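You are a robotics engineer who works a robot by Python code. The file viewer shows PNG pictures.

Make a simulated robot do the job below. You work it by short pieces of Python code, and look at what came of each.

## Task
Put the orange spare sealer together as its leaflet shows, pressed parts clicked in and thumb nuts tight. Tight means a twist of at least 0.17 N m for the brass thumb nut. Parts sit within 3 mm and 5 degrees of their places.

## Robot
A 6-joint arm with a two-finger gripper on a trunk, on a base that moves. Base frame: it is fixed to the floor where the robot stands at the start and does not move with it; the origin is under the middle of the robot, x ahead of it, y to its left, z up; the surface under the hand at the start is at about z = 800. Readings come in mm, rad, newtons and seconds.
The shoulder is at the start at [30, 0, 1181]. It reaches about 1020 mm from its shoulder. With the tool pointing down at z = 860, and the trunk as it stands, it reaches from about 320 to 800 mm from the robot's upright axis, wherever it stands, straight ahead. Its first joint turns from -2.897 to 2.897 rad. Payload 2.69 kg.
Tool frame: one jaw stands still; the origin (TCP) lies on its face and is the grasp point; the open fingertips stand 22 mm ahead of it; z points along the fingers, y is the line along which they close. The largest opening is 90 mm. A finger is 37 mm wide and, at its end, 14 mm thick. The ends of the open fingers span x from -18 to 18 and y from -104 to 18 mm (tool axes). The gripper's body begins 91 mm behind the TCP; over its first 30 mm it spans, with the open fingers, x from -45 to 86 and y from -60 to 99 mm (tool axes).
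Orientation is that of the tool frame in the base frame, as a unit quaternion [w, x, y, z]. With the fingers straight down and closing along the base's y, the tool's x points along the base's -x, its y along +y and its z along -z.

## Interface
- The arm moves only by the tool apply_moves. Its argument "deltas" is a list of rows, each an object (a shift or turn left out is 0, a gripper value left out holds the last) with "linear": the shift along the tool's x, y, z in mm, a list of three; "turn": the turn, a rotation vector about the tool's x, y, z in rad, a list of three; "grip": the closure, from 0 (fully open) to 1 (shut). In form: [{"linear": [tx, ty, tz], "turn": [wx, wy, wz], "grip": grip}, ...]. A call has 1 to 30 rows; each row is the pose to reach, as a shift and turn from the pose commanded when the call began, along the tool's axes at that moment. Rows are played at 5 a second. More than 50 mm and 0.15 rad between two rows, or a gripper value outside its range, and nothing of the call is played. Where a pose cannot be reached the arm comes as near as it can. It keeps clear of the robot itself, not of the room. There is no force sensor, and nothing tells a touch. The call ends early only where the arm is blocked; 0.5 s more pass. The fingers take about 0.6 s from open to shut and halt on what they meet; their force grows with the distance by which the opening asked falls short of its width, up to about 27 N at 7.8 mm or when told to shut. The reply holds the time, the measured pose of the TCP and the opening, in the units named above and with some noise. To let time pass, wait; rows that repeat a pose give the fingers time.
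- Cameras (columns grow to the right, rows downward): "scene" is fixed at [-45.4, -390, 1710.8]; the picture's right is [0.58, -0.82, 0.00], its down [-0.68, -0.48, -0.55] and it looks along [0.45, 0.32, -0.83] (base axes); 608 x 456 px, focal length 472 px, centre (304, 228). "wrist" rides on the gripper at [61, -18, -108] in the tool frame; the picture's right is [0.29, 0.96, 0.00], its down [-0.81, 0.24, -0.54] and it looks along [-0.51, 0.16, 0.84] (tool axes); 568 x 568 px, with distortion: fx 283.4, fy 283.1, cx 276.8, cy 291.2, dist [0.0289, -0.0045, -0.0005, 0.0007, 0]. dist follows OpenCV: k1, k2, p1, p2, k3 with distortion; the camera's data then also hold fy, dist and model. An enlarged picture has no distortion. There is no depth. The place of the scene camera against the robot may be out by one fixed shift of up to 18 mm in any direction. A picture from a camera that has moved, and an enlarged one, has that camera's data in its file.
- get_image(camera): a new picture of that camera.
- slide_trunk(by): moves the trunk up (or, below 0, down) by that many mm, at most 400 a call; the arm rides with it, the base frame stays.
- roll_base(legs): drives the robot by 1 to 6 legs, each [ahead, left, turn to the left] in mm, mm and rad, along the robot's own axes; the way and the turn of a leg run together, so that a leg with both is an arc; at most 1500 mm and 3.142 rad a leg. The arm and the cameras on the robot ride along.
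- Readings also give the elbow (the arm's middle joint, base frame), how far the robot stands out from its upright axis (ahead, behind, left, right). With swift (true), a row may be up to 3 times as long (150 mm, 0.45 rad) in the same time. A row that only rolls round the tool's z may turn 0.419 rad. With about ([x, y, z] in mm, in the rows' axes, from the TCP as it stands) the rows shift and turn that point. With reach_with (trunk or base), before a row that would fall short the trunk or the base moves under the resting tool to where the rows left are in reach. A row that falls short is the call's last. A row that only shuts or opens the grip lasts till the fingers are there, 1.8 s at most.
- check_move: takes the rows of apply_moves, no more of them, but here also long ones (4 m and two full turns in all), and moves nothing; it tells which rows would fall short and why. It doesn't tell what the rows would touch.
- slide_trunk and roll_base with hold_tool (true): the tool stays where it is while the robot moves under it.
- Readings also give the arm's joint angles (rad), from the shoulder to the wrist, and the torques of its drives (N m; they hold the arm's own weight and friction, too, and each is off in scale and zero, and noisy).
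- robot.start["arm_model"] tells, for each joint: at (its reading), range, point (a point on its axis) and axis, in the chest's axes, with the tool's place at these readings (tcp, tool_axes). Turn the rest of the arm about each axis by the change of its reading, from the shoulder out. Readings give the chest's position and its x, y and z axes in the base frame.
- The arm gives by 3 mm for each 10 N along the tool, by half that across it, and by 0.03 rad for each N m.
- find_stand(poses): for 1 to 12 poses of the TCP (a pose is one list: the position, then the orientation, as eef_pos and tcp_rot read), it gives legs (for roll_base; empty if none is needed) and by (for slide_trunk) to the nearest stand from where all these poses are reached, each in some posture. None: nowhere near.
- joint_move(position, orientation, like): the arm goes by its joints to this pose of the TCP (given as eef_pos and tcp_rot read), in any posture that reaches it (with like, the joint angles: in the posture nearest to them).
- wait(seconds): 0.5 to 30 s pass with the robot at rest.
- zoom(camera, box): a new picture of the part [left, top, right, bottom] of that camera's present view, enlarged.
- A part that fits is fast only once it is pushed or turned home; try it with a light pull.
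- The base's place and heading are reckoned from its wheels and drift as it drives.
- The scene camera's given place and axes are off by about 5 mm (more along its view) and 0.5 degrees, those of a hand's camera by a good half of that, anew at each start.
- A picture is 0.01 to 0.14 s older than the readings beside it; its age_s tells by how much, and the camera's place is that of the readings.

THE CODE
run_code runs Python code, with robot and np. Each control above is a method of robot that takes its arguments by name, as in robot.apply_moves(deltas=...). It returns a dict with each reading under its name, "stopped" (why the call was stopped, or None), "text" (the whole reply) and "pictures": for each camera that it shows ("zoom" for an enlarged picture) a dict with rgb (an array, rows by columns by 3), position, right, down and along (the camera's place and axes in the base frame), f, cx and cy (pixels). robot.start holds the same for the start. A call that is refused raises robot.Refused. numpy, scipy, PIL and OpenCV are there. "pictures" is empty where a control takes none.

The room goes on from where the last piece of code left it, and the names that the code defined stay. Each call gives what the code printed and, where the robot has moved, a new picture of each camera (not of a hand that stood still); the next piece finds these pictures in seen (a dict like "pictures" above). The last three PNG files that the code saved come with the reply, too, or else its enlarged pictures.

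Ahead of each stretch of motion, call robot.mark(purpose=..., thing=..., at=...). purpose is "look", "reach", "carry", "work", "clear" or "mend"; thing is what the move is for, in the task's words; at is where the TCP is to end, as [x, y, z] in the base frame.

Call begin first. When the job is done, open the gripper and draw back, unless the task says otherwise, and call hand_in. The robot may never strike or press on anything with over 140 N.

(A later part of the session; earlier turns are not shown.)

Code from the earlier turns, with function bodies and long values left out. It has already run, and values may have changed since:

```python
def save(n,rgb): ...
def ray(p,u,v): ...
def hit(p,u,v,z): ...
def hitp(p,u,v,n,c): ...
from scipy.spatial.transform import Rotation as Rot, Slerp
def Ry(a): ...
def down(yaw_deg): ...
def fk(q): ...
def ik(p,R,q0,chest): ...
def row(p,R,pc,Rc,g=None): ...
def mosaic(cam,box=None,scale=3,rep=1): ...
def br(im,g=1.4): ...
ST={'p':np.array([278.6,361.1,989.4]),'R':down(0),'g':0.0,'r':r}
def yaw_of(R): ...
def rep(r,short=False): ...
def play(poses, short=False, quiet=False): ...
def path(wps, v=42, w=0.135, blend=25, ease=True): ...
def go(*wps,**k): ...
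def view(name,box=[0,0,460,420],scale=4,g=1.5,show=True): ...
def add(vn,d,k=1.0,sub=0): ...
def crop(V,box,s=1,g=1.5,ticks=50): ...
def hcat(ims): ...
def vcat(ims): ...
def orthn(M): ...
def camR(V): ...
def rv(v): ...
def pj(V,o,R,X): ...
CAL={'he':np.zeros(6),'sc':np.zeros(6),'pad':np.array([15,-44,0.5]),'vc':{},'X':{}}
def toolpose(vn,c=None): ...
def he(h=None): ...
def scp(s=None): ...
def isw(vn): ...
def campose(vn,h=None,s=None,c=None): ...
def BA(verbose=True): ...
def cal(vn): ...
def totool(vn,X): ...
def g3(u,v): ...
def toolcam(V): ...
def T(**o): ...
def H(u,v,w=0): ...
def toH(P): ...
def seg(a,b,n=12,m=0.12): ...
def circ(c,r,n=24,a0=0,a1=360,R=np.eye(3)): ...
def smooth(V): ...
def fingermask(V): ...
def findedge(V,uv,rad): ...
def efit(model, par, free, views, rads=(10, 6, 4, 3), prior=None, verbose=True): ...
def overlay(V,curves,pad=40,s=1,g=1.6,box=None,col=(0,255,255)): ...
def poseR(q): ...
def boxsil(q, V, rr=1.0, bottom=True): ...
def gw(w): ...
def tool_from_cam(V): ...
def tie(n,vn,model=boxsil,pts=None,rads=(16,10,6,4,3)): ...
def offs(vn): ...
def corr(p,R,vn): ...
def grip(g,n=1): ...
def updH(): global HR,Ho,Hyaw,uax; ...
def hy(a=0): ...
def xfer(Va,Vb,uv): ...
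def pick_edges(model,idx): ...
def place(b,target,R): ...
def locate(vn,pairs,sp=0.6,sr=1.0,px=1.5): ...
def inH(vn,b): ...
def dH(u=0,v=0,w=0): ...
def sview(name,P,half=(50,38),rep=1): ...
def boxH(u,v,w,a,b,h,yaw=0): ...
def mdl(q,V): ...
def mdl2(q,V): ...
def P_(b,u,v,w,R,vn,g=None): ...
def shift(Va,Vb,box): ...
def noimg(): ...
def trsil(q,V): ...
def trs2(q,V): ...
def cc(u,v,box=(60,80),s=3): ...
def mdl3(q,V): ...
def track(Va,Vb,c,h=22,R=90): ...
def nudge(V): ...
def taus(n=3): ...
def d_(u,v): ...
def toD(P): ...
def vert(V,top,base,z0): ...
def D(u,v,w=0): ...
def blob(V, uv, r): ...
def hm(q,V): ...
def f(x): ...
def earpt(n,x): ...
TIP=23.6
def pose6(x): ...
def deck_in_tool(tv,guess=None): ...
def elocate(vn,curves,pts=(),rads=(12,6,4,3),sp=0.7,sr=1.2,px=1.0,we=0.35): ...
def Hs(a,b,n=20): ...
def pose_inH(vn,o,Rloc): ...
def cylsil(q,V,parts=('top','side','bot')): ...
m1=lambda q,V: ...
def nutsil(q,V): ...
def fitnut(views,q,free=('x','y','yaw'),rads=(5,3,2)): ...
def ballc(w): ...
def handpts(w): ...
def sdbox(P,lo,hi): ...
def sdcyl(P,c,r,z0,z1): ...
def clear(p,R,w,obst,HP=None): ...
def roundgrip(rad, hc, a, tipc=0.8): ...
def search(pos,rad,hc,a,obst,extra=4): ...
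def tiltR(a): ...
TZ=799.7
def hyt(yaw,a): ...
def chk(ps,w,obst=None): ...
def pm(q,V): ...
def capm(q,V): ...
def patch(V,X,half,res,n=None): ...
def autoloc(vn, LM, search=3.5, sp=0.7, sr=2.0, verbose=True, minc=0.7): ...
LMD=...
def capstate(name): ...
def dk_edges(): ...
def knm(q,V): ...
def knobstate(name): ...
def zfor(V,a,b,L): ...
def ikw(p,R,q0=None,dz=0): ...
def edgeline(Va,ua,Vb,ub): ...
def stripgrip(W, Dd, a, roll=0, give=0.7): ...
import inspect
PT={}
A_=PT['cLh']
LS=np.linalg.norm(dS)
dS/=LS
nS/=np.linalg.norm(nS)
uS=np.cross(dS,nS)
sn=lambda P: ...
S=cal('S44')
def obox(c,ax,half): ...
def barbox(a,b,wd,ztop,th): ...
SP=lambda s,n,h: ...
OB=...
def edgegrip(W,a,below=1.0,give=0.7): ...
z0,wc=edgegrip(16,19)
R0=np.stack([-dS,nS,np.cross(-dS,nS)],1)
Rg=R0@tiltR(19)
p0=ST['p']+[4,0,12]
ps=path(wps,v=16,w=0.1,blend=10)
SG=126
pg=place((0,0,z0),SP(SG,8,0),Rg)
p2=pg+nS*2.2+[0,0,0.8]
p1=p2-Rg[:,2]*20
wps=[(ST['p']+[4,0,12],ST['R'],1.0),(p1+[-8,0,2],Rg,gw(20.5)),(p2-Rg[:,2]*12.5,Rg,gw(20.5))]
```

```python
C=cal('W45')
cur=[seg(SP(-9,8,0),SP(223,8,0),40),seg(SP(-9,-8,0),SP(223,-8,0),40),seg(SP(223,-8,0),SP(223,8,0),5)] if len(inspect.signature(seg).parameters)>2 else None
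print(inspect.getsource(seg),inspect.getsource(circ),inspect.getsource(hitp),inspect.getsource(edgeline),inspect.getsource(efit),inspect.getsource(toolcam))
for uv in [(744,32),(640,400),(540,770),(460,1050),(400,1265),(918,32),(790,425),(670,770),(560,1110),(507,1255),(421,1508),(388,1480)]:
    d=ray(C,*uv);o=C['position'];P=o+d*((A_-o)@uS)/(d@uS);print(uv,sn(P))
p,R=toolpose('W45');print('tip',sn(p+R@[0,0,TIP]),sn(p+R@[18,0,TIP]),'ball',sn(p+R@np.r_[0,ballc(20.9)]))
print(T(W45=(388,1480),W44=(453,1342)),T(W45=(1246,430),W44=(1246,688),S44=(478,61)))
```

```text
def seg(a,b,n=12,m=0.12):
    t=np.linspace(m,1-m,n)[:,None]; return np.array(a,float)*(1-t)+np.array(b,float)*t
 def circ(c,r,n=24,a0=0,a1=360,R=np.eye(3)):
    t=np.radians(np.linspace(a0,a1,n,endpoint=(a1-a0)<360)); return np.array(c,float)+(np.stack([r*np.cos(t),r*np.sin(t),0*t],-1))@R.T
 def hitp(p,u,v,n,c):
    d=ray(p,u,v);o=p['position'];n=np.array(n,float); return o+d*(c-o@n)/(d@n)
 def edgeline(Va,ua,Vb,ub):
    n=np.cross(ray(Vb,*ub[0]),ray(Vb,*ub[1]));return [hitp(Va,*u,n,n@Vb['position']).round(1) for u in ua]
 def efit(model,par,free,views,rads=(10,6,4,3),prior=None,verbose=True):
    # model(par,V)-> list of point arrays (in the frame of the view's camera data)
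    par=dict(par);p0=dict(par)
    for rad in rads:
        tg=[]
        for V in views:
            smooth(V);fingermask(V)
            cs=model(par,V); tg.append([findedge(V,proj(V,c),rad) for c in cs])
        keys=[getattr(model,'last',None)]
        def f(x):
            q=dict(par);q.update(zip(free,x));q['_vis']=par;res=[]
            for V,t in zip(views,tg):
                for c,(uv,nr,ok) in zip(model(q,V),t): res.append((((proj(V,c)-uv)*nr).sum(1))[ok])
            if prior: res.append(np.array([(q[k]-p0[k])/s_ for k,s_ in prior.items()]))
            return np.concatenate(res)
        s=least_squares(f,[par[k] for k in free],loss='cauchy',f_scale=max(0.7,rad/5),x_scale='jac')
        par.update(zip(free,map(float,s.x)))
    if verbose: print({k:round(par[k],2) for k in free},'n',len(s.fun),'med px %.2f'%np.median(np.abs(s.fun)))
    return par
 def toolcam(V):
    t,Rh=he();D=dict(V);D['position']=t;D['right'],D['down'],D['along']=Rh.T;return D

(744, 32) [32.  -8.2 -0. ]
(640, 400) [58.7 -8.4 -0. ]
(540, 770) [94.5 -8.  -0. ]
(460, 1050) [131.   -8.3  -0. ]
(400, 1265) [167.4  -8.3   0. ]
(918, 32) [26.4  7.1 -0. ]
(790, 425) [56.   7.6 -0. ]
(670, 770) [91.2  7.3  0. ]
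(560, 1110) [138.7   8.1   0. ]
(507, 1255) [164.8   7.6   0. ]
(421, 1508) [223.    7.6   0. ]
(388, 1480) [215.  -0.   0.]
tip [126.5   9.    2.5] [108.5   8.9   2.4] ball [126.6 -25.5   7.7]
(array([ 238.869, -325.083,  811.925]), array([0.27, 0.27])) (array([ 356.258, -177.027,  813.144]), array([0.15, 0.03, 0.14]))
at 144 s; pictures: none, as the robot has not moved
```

```python
pg=place((0,0,z0),SP(SG,7.8,0),Rg)
pa,Ra=corr(pg+nS*2.0+[0,0,0.8],Rg,'W45');pb,_=corr(pg,Rg,'W45')
go((pa,Ra,gw(20.5)),(pb,Ra,gw(17.3)),v=6,blend=1)
V=view('W46',[130,130,360,400],4,g=1.2)
p,R=toolpose('W46');print('pad',sn(p+R@[0,0,z0]),'tip',sn(p+R@[0,0,TIP]),'ball',sn(p+R@np.r_[0,ballc(ST['r']['opening'])]))
```

```text
t 144.9 pos [ 267.9 -244.   828.5] err [-0.291 -1.666 -0.35 ] rot err mrad [ 1. -2.  2.] yaw -107.92 open 16.7 stop None
   q [0.66, 0.204, 0.0, 2.293, 0.463, 0.384, 0.81] tau [0.55, -17.19, -1.7, -10.47, 0.1, -0.29, 0.11] chest [-139.3, -0.9, 940.9]
pad [126.2   8.5  -0. ] tip [126.2  11.9  -9.8] ball [126.1 -18.9  -2.4]
at 146 s; pictures: scene, wrist, W46.png
```

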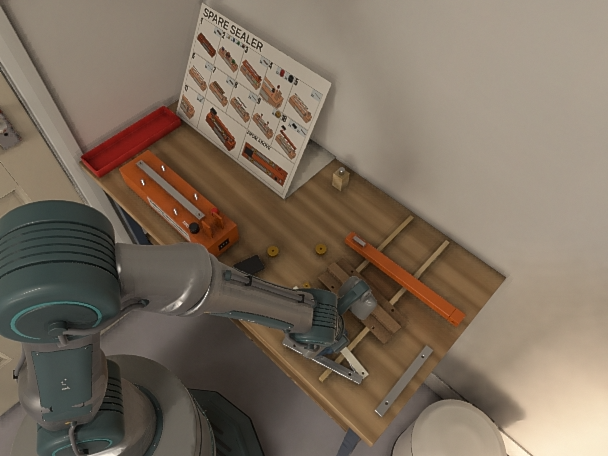

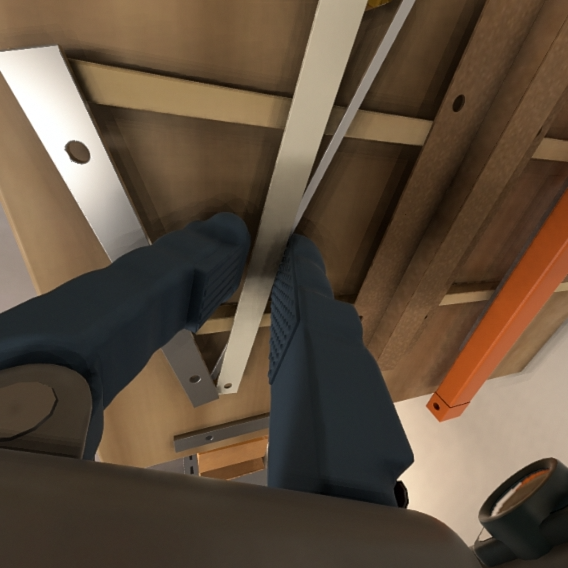

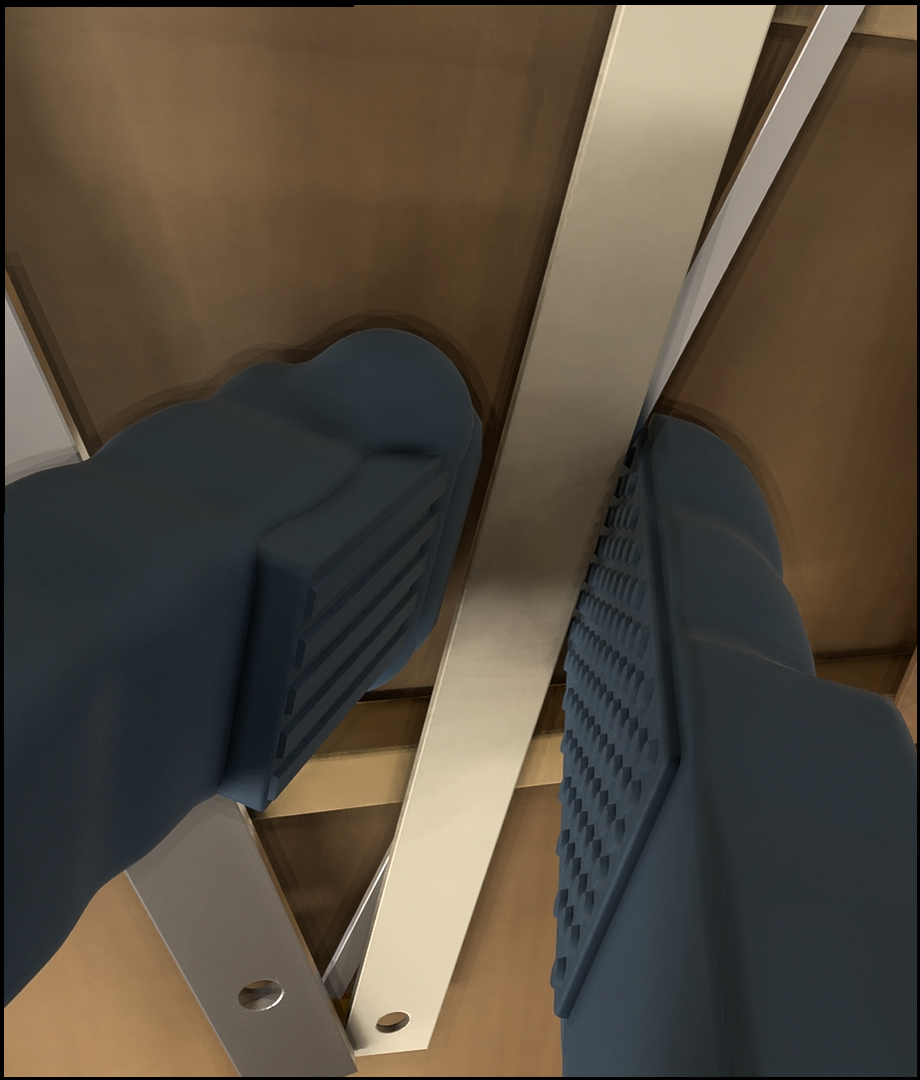

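```python
grip(gw(10.8))
V=view('W47',[130,0,400,420],4,g=1.2)
```

```text
t 149.6 pos [ 267.1 -242.6  828.4] err [-1.091 -0.266 -0.45 ] rot err mrad [ 3.  1. -4.] yaw -108.25 open 13.3 stop None
at 152 s; pictures: scene, wrist, W47.png
```

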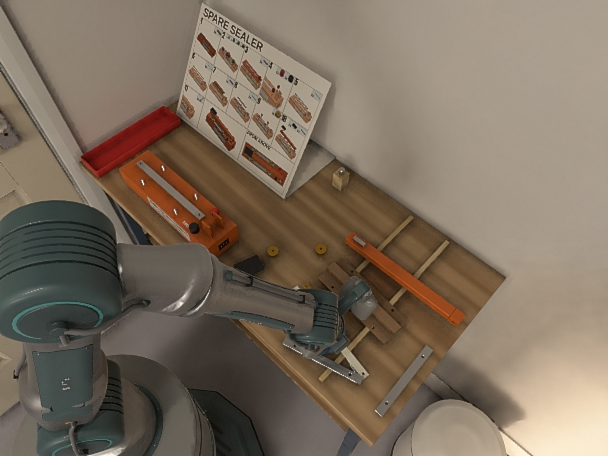

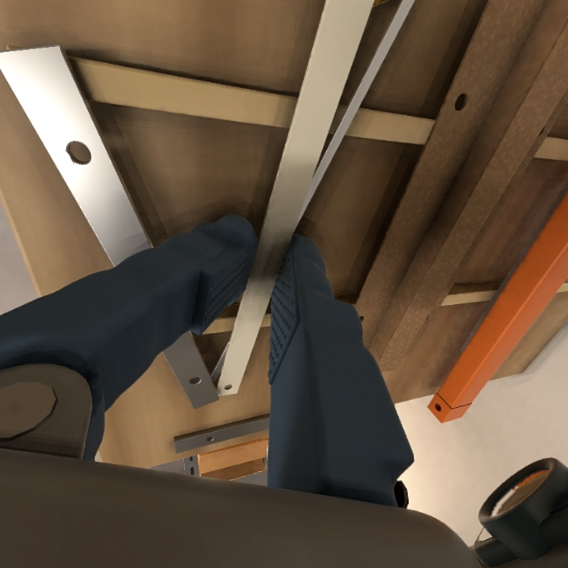

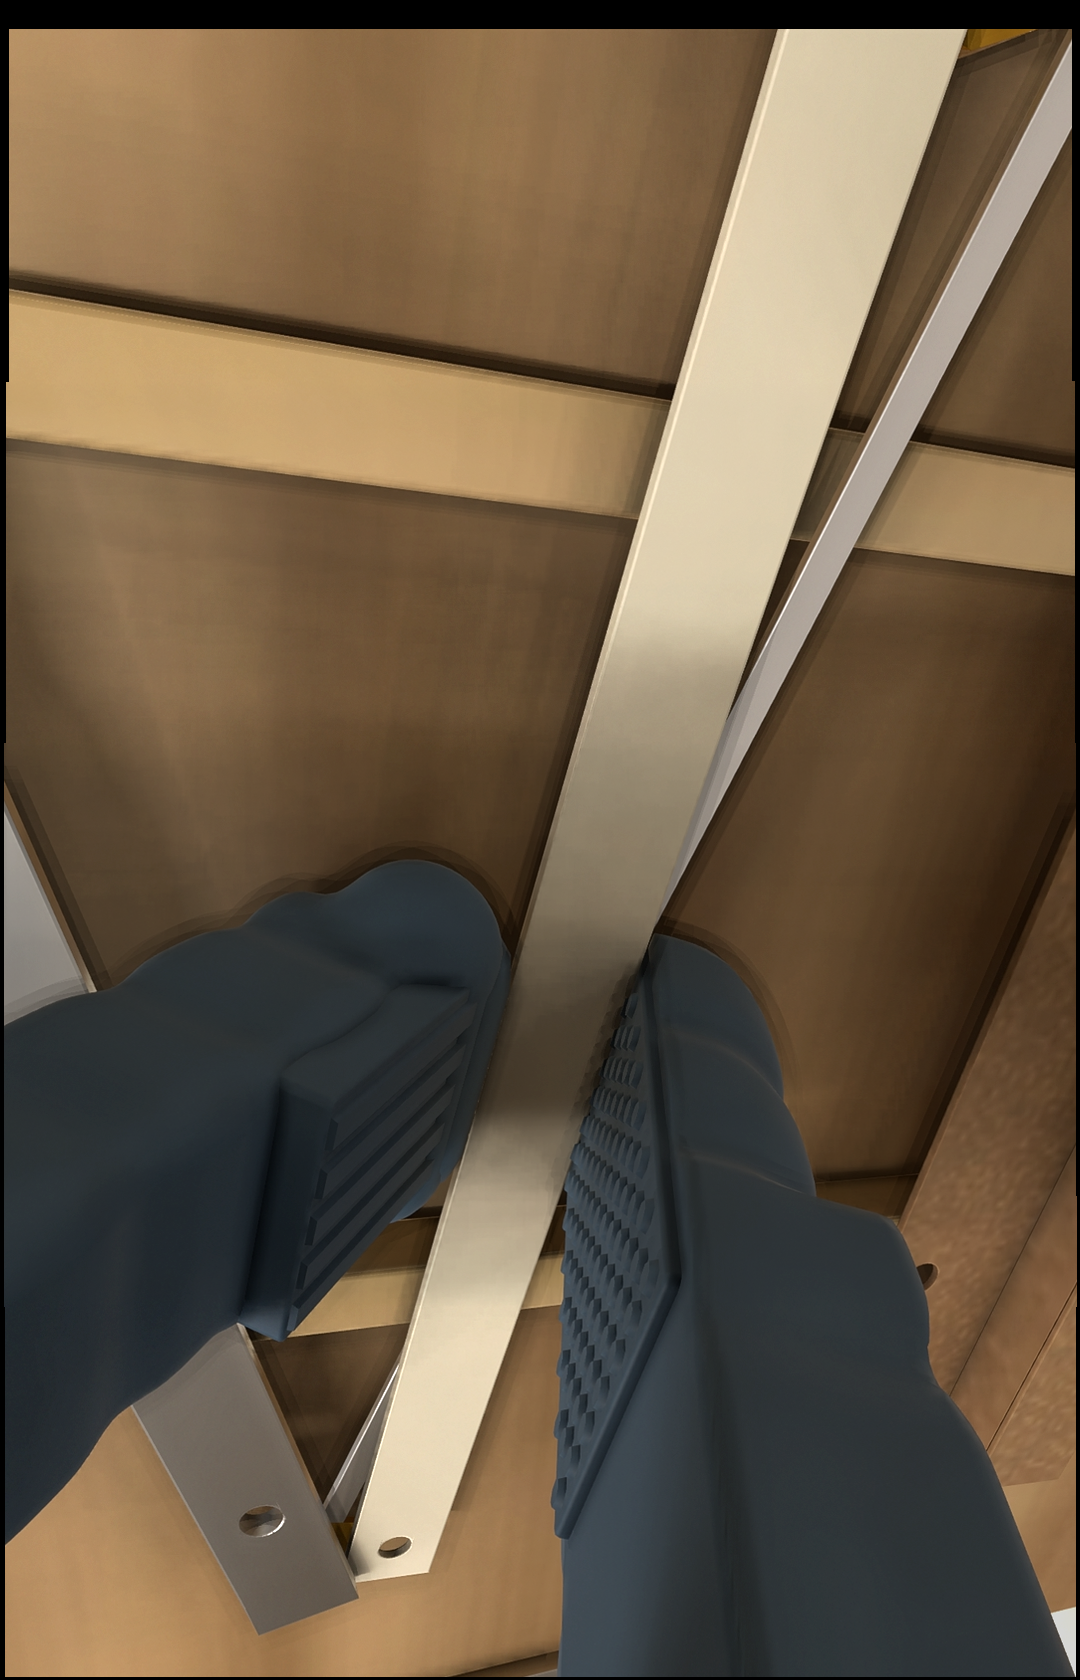

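```python
Rc=hy(-90)@tiltR(19)
bS=np.array([0,-8*np.cos(np.radians(19))+0.3,z0-8*np.sin(np.radians(19))])  # strip's centre line at the fingers, top face
tgt=place(bS,H(-127.3+SG,0.3,74.4),Rc)
robot.mark(purpose='carry',thing='cream strip',at=tgt.tolist())
p=ST['p'];R=ST['R']
go((p+nS*5-dS*6+[0,0,0.5],R,None),(p+nS*7-dS*14+[0,0,28],R,None),v=9,blend=2)
V=view('W48',[130,0,460,420],4,g=1.2)
print(tgt,ikw(tgt,Rc))
```

```text
t 153.3 pos [ 278.4 -231.3  858.3] err [-0.505 -0.353  0.717] rot err mrad [ 3.  1. -4.] yaw -108.25 open 13.3 stop None
   q [0.62, 0.152, 0.0, 2.258, 0.361, 0.457, 0.955] tau [0.65, -16.67, -1.3, -11.14, 0.24, -0.33, 0.02] chest [-139.4, -0.8, 940.9]
[319.687 230.819 885.829] (array([-0.6 ,  0.22,  0.  ,  2.08, -0.38,  0.63,  2.6 ]), np.float64(0.0))
at 153 s; pictures: scene, wrist, W48.png
```

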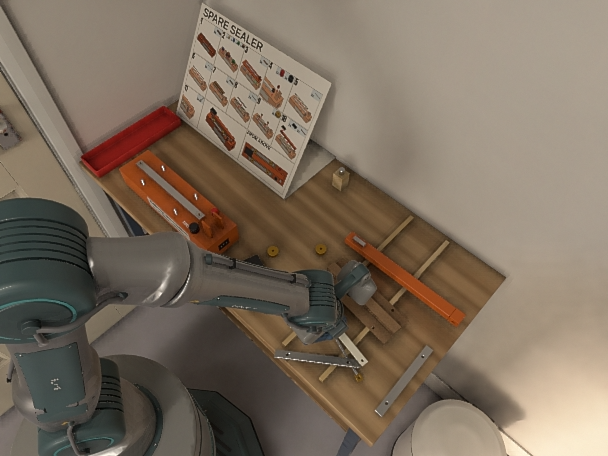

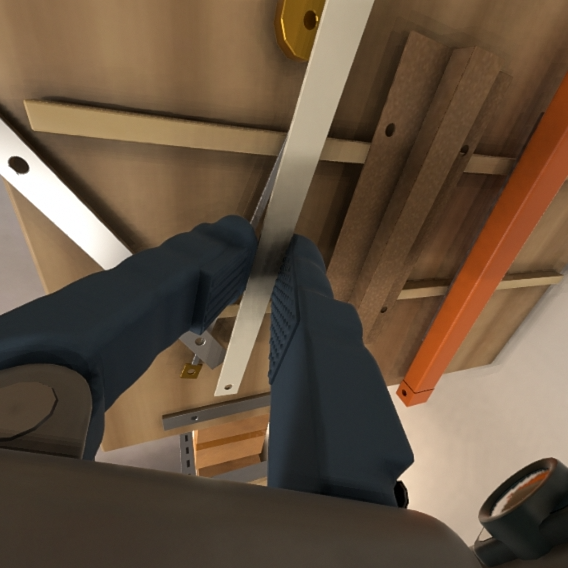

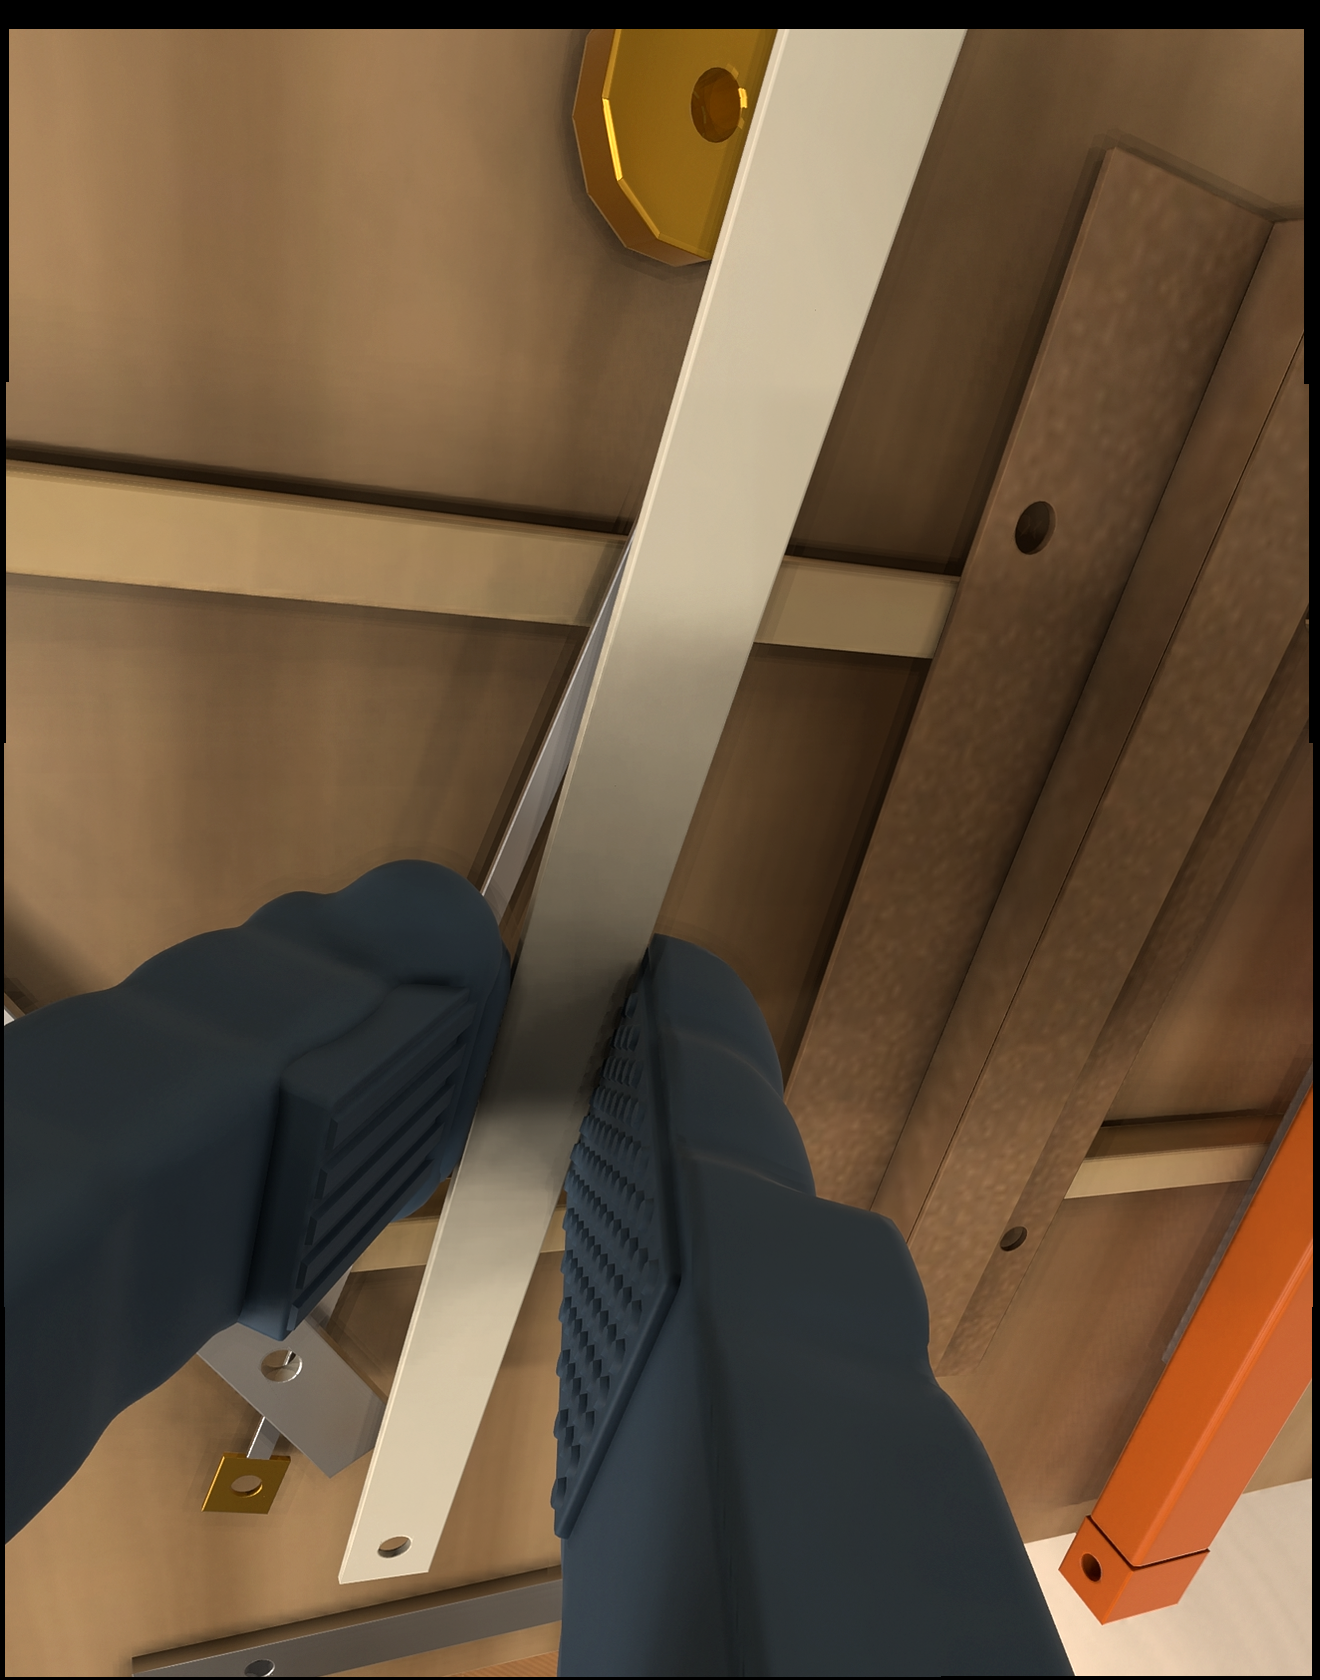

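```python
S=sview('S48',(230,-260,810),half=(80,60),rep=2);save('a.png',br(S['rgb'],1.3))
V=view('W48b',[0,80,300,440],4,g=1.2)
```

```text
at 153 s; pictures: a.png, W48b.png
```

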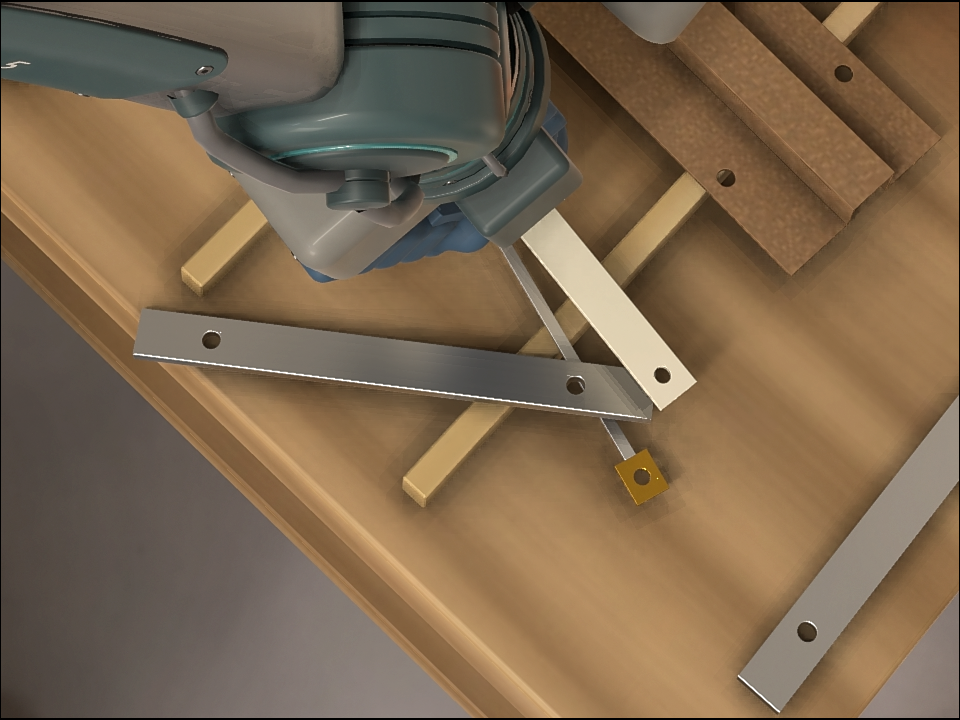

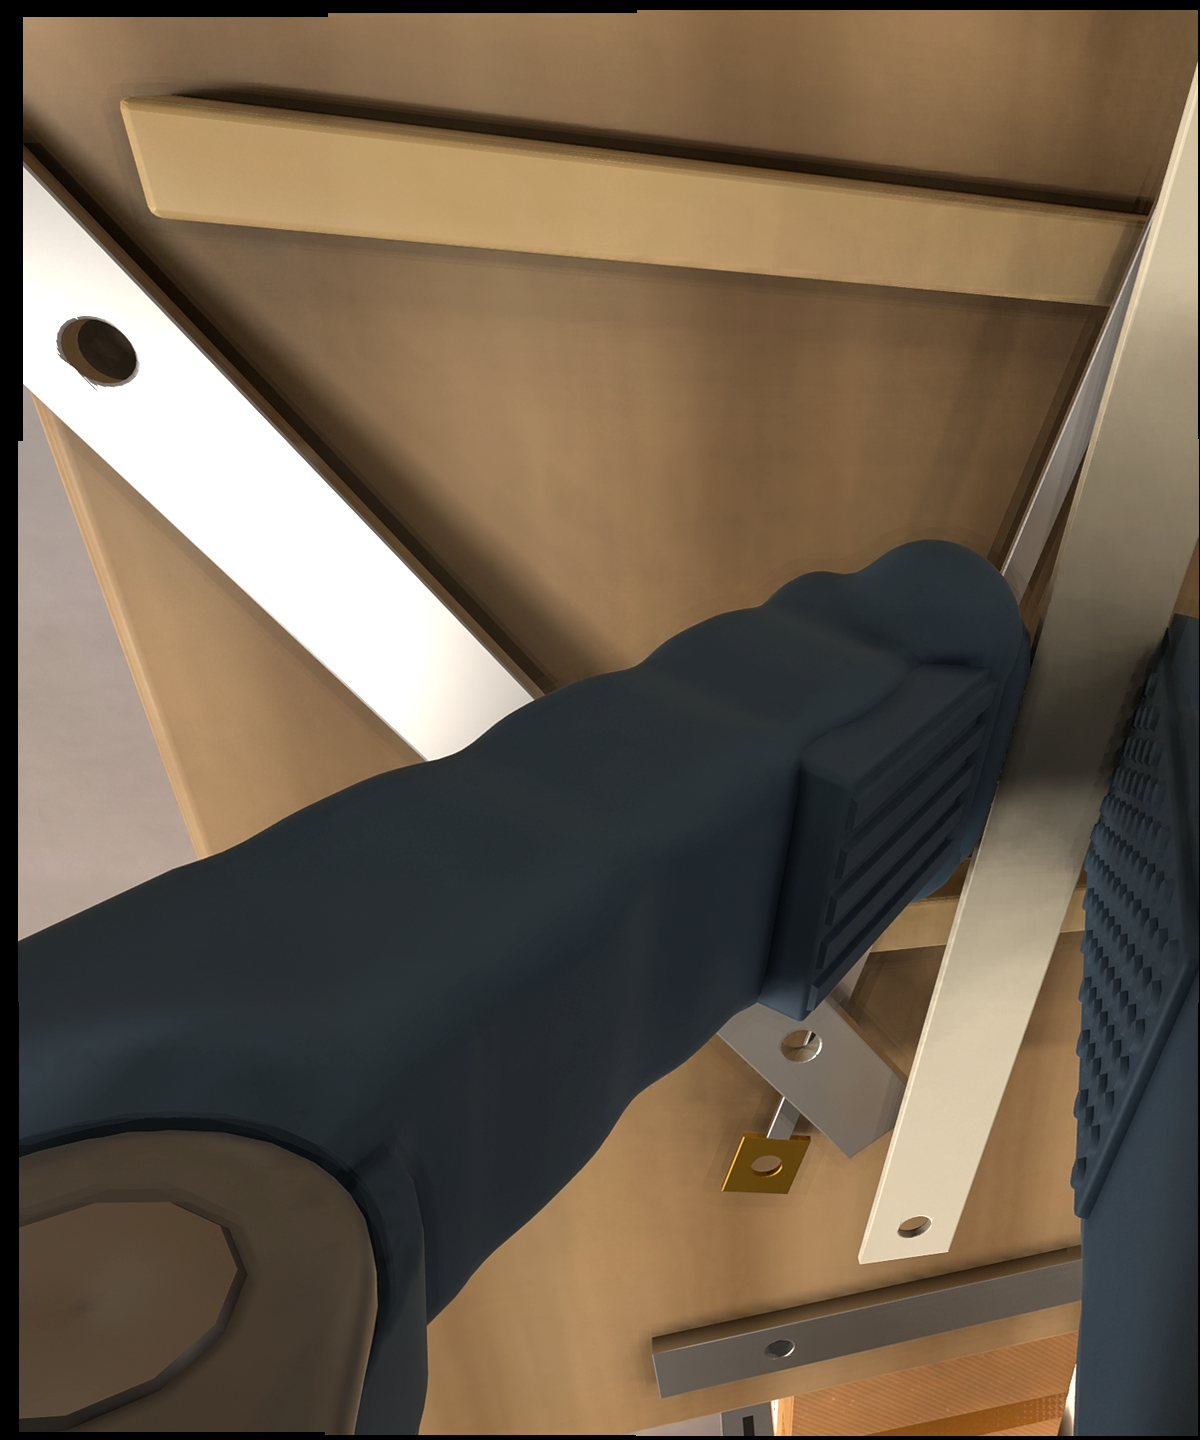

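```python
pts={'kL':((97,351),(211,340)),'kR':((801,1046),(575,385)),'k3':((850,1157),(650,420)),'tabR':((766,1163),(642,477)),'tr1':((722,1190),(638,505)),'tr2':((790,1193),(669,488)),'tr3':((811,1136),(648,449)),'tr4':((742,1133),(615,466)),
 'hR':((914,1226),(662,375)),'eRn':((861,1263),(660,410)),'eRf':((948,1252),(696,382))}
p,R=toolpose('W48b')
for n,(a_,b_) in pts.items():
    PT[n],res=T(W48b=a_,S48=b_);print(n,PT[n].round(1),res,(R.T@(PT[n]-p)).round(1))
print(bS)
pre=place(bS,H(-127.3+SG,0.3,89),Rc)
wps=[((296,-90,938),Rot.from_matrix(ST['R']).as_matrix(),None),(place(bS,H(-127.3+SG+22,0.3,122),Rc),Rc,None),(pre,Rc,None)]
ps=path(wps,v=40,blend=25)
for p,R,g in ps: print(p.round(0),toH(p+R@bS).round(0),toH(p+R@(bS+[135,0,0])).round(0),toH(p+R@(bS+[-97,0,0])).round(0))
print(robot.check_move(deltas=[row(p,R,ST['p'],ST['R'],g) for p,R,g in ps])['text']);noimg()
```

```text
kL [ 184.  -184.9  807.1] [0.26 0.26] [  13.8 -114.9   15.6]
kR [ 237.7 -291.   819. ] [0.15 0.15] [-71.1 -31.5  26.3]
k3 [ 241.6 -316.7  821.4] [0.29 0.29] [-94.4 -19.6  26.5]
tabR [ 227.4 -323.6  811.9] [0.01 0.01] [-105.6  -33.4   31. ]
tr1 [ 219.1 -327.2  812.2] [0.03 0.03] [-111.5  -39.7   28.1]
tr2 [ 229.8 -332.5  812.2] [0.37 0.37] [-113.4  -28.5   31.9]
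tr3 [ 236.1 -320.3  811.3] [0.18 0.18] [-100.   -26.7   34.3]
tr4 [ 225.  -314.6  812. ] [0.24 0.24] [-97.8 -38.1  29.8]
hR [ 249.4 -313.7  841.4] [0.2 0.2] [-88.  -7.  10.]
eRn [ 240.  -319.1  841.2] [0.51 0.51] [-95.9 -13.9   7.2]
eRf [ 254.1 -323.5  840.7] [0.31 0.31] [-96.   -0.1  12.6]
[ 0.    -7.264 10.613]
[ 280. -221.  863.] [450.  23.  52.] [317.  44.  60.] [546.   8.  46.]
[ 284. -192.  880.] [421.  22.  68.] [288.  44.  76.] [517.   7.  63.]
[ 288. -160.  898.] [389.  22.  87.] [256.  43.  94.] [484.   7.  81.]
[ 291. -127.  917.] [356.  21. 105.] [223.  43. 113.] [452.   6. 100.]
[295. -94. 933.] [323.  21. 122.] [190.  42. 130.] [419.   5. 116.]
[298. -58. 938.] [287.  19. 126.] [153.  38. 133.] [383.   5. 121.]
[301. -21. 937.] [250.  16. 126.] [116.  32. 131.] [346.   4. 121.]
[303.  17. 936.] [212.  13. 125.] [ 78.  27. 130.] [309.   4. 121.]
[306.  54. 936.] [175.  11. 124.] [ 41.  22. 128.] [272.   3. 122.]
[309.  91. 935.] [138.   8. 124.] [  3.  17. 127.] [235.   2. 122.]
[311. 129. 935.] [101.   6. 123.] [-34.  11. 125.] [197.   2. 122.]
[314. 166. 934.] [ 63.   3. 123.] [-72.   6. 124.] [160.   1. 122.]
[316. 203. 931.] [ 27.   1. 120.] [-108.    1.  120.] [124.   1. 120.]
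[319. 224. 910.] [ 5.  0. 99.] [-130.    0.   99.] [102.   0.  99.]
[320. 231. 900.] [-1.  0. 89.] [-136.    0.   89.] [96.  0. 89.]
every row is in reach
at 153 s; pictures: scene, wrist, z.png
```

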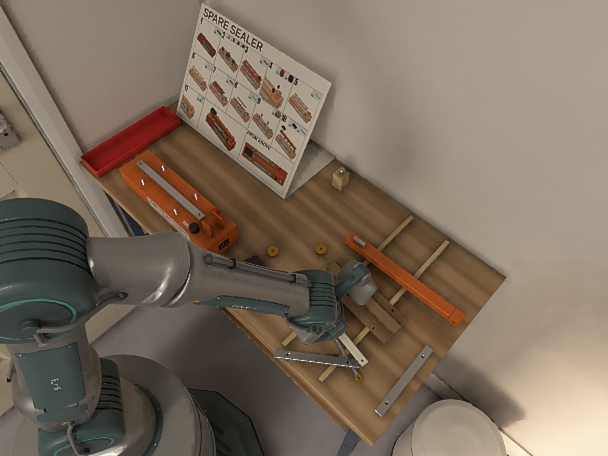

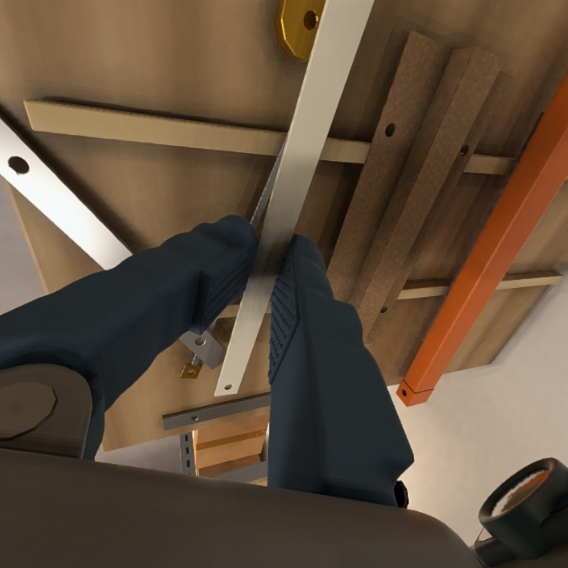

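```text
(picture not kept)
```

```python
play(ps)
V=view('W49',[100,0,440,440],4,g=1.2)
S=sview('S49',H(-20,0,80),half=(80,70),rep=2);save('a.png',br(S['rgb'],1.3))
print(list(LMD.keys()) if isinstance(LMD,dict) else LMD, {k_:toH(v_).round(2) for k_,v_ in CAL['X'].items()})
```

```text
t 157.4 pos [317.7 230.5 902.8] err [-1.987 -0.319  2.371] rot err mrad [ 5. -2.  6.] yaw -97.61 open 13.3 stop None
   q [-0.597, 0.171, 0.0, 2.082, -0.358, 0.663, 2.562] tau [0.12, -18.51, -1.49, -12.06, -0.27, -0.36, 0.07] chest [-139.1, 0.0, 940.4]
[(array([295.648, 136.193, 871.927]), 'W29', 2.2), (array([311.215, 134.431, 871.572]), 'W29', 2.2), (array([314.139,  81.734, 902.12 ]), 'W29', 1.5), (array([317.325, 105.575, 901.976]), 'W29', 1.2), (array([273.136, 130.962, 869.539]), 'W29', 2.2), (array([281.606, 194.314, 878.042]), 'W29', 1.8), (array([339.259, 186.458, 877.912]), 'W29', 1.8), (array([304.336, 144.052, 877.898]), 'W29', 1.2), (array([271.951, 149.489, 862.516]), 'W29', 3), (array([274.6  , 164.347, 862.516]), 'W29', 3), (array([285.892, 109.785, 902.016]), 'W29', 1.5)] {'gF+-': array([99.05,  4.6 , 10.6 ]), 'gF--': array([80.88,  4.54, 10.38]), 'gF-+': array([80.88, 10.56, 10.67]), 'gF++': array([99.07, 10.54, 10.71]), 'gN+-': array([ 99.05, -10.57,  10.69]), 'gN--': array([ 80.9 , -10.63,  10.43]), 'gN-+': array([80.91, -4.37, 10.86]), 'gN++': array([99.07, -4.44, 10.69]), 'bF+-': array([-115.37,    2.9 ,   10.41]), 'bF--': array([-128.53,    2.88,   10.52]), 'bF-+': array([-128.48,    7.03,   10.56]), 'bF++': array([-115.47,    7.25,   10.09]), 'bN+-': array([-115.46,   -7.13,   10.37]), 'bN--': array([-128.59,   -7.16,   10.56]), 'bN-+': array([-128.49,   -2.98,   10.6 ]), 'bN++': array([-115.41,   -2.79,   10.16]), 'rimFR': array([159.73,  42.5 ,  60.67]), 'rimFL':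 array([-159.98,   42.28,   60.  ]), 'rimNL': array([-159.94,  -42.4 ,   60.15]), 'sNR': array([ 40.04, -29.01,  79.  ]), 'sFR': array([39.97, 29.16, 78.87]), 'sNL': array([-79.93, -28.83,  79.1 ]), 'sFL': array([-80.22,  28.92,  78.24]), 'leafc': array([153.39, 194.94,   4.82]), 'nutA': array([241.96,  70.71,  14.71]), 'blk1': array([236.05, 305.41,  52.68]), 'blk2': array([207.76, 308.66,  48.22]), 'blk3': array([234.87, 309.12,   3.43]), 'blk4': array([204.98, 313.54,  -4.81]), 'hb': array([159.87,  42.58,   6.59]), 'stand': array([157.41, 381.33,   7.47]), 'p_fuse0': array([204.99, 213.21,  17.81]), 'p_timer0': array([157.82, 104.89,  21.66]), 'p_relay0': array([ 88.49, 104.55,  19.55]), 'yF+-': array([138.24,   3.31,  10.79]), 'yF--': array([131.64,   3.31,  10.67]), 'yF-+': array([131.64,   7.93,  10.91]), 'yF++': array([138.22,   7.96,  11.01]), 'yN+-': array([138.24,  -7.67,  10.8 ]), 'yN--': array([131.65,  -7.69,  10.7 ]), 'yN-+': array([131.65,  -3.08,  10.76]), 'yN++': array([138.25,  -3.05,  10.84]), 'kFL': array([-51.76,  25.43,  17.5 ]), 'kFR': array([12.11, 25.69, 16.5 ]), 'kNL': array([-51.79, -26.05,  17.6 ]), 'dFR': array([499.77, 344.01,  14.77]), 'dNR': array([499.7 , 286.07,  14.62]), 'dFL': array([379.75, 344.07,  15.05]), 'dNL': array([379.66, 286.06,  15.05]), 'aFR': array([555.67, 323.2 ,  23.9 ]), 'aNR': array([555.74, 307.14,  23.88]), 'aFL': array([323.61, 322.93,  24.68]), 'aNL': array([324.31, 306.82,  24.97]), 'cFL': array([300.51, 356.97,  15.91]), 'cNL': array([299.92, 271.98,  14.62]), 'kpN': array([563.96, 285.76,  21.51]), 'bpR': array([546.94, 315.36,  31.13]), 'nutB': array([305.1 , -46.34,  14.88]), 'nutC': array([364.61,  40.71,  14.95]), 'tabL': array([350.58, -17.18,  19.38]), 'capT': array([297.99,  15.47,  16.1 ]), 'pinN': array([103.95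, -28.77,  70.53]), 'AnNR': array([95.71, -7.19, 72.93]), 'AnFR': array([95.33,  8.46, 72.57]), 'BpR': array([86.74,  0.34, 78.89]), 'tT': array([ 67.38, -29.93,  64.11]), 'tE1': array([ 88.23, -35.39,  63.4 ]), 'tE2': array([ 88.01, -29.58,  63.49]), 'erF': array([147.11,  18.53, 103.1 ]), 'erF2': array([123.07,  18.44, 102.95]), 'q1L': array([427.65, -51.68,  17.02]), 'q1R': array([543.75, -21.18,  16.86]), 'q1a': array([401.78, -50.52,  18.81]), 'q1b': array([405.99, -65.68,  16.3 ]), 'q1c': array([565.59,  -6.61,  18.12]), 'q1d': array([569.55, -22.23,  15.63]), 'crR': array([567.24,  -1.52,  14.22]), 'q2N': array([627.56, -10.83,   3.78]), 'cvNL': array([397.31,  95.67,  14.2 ])}
at 157 s; pictures: scene, wrist, W49.png, a.png
```

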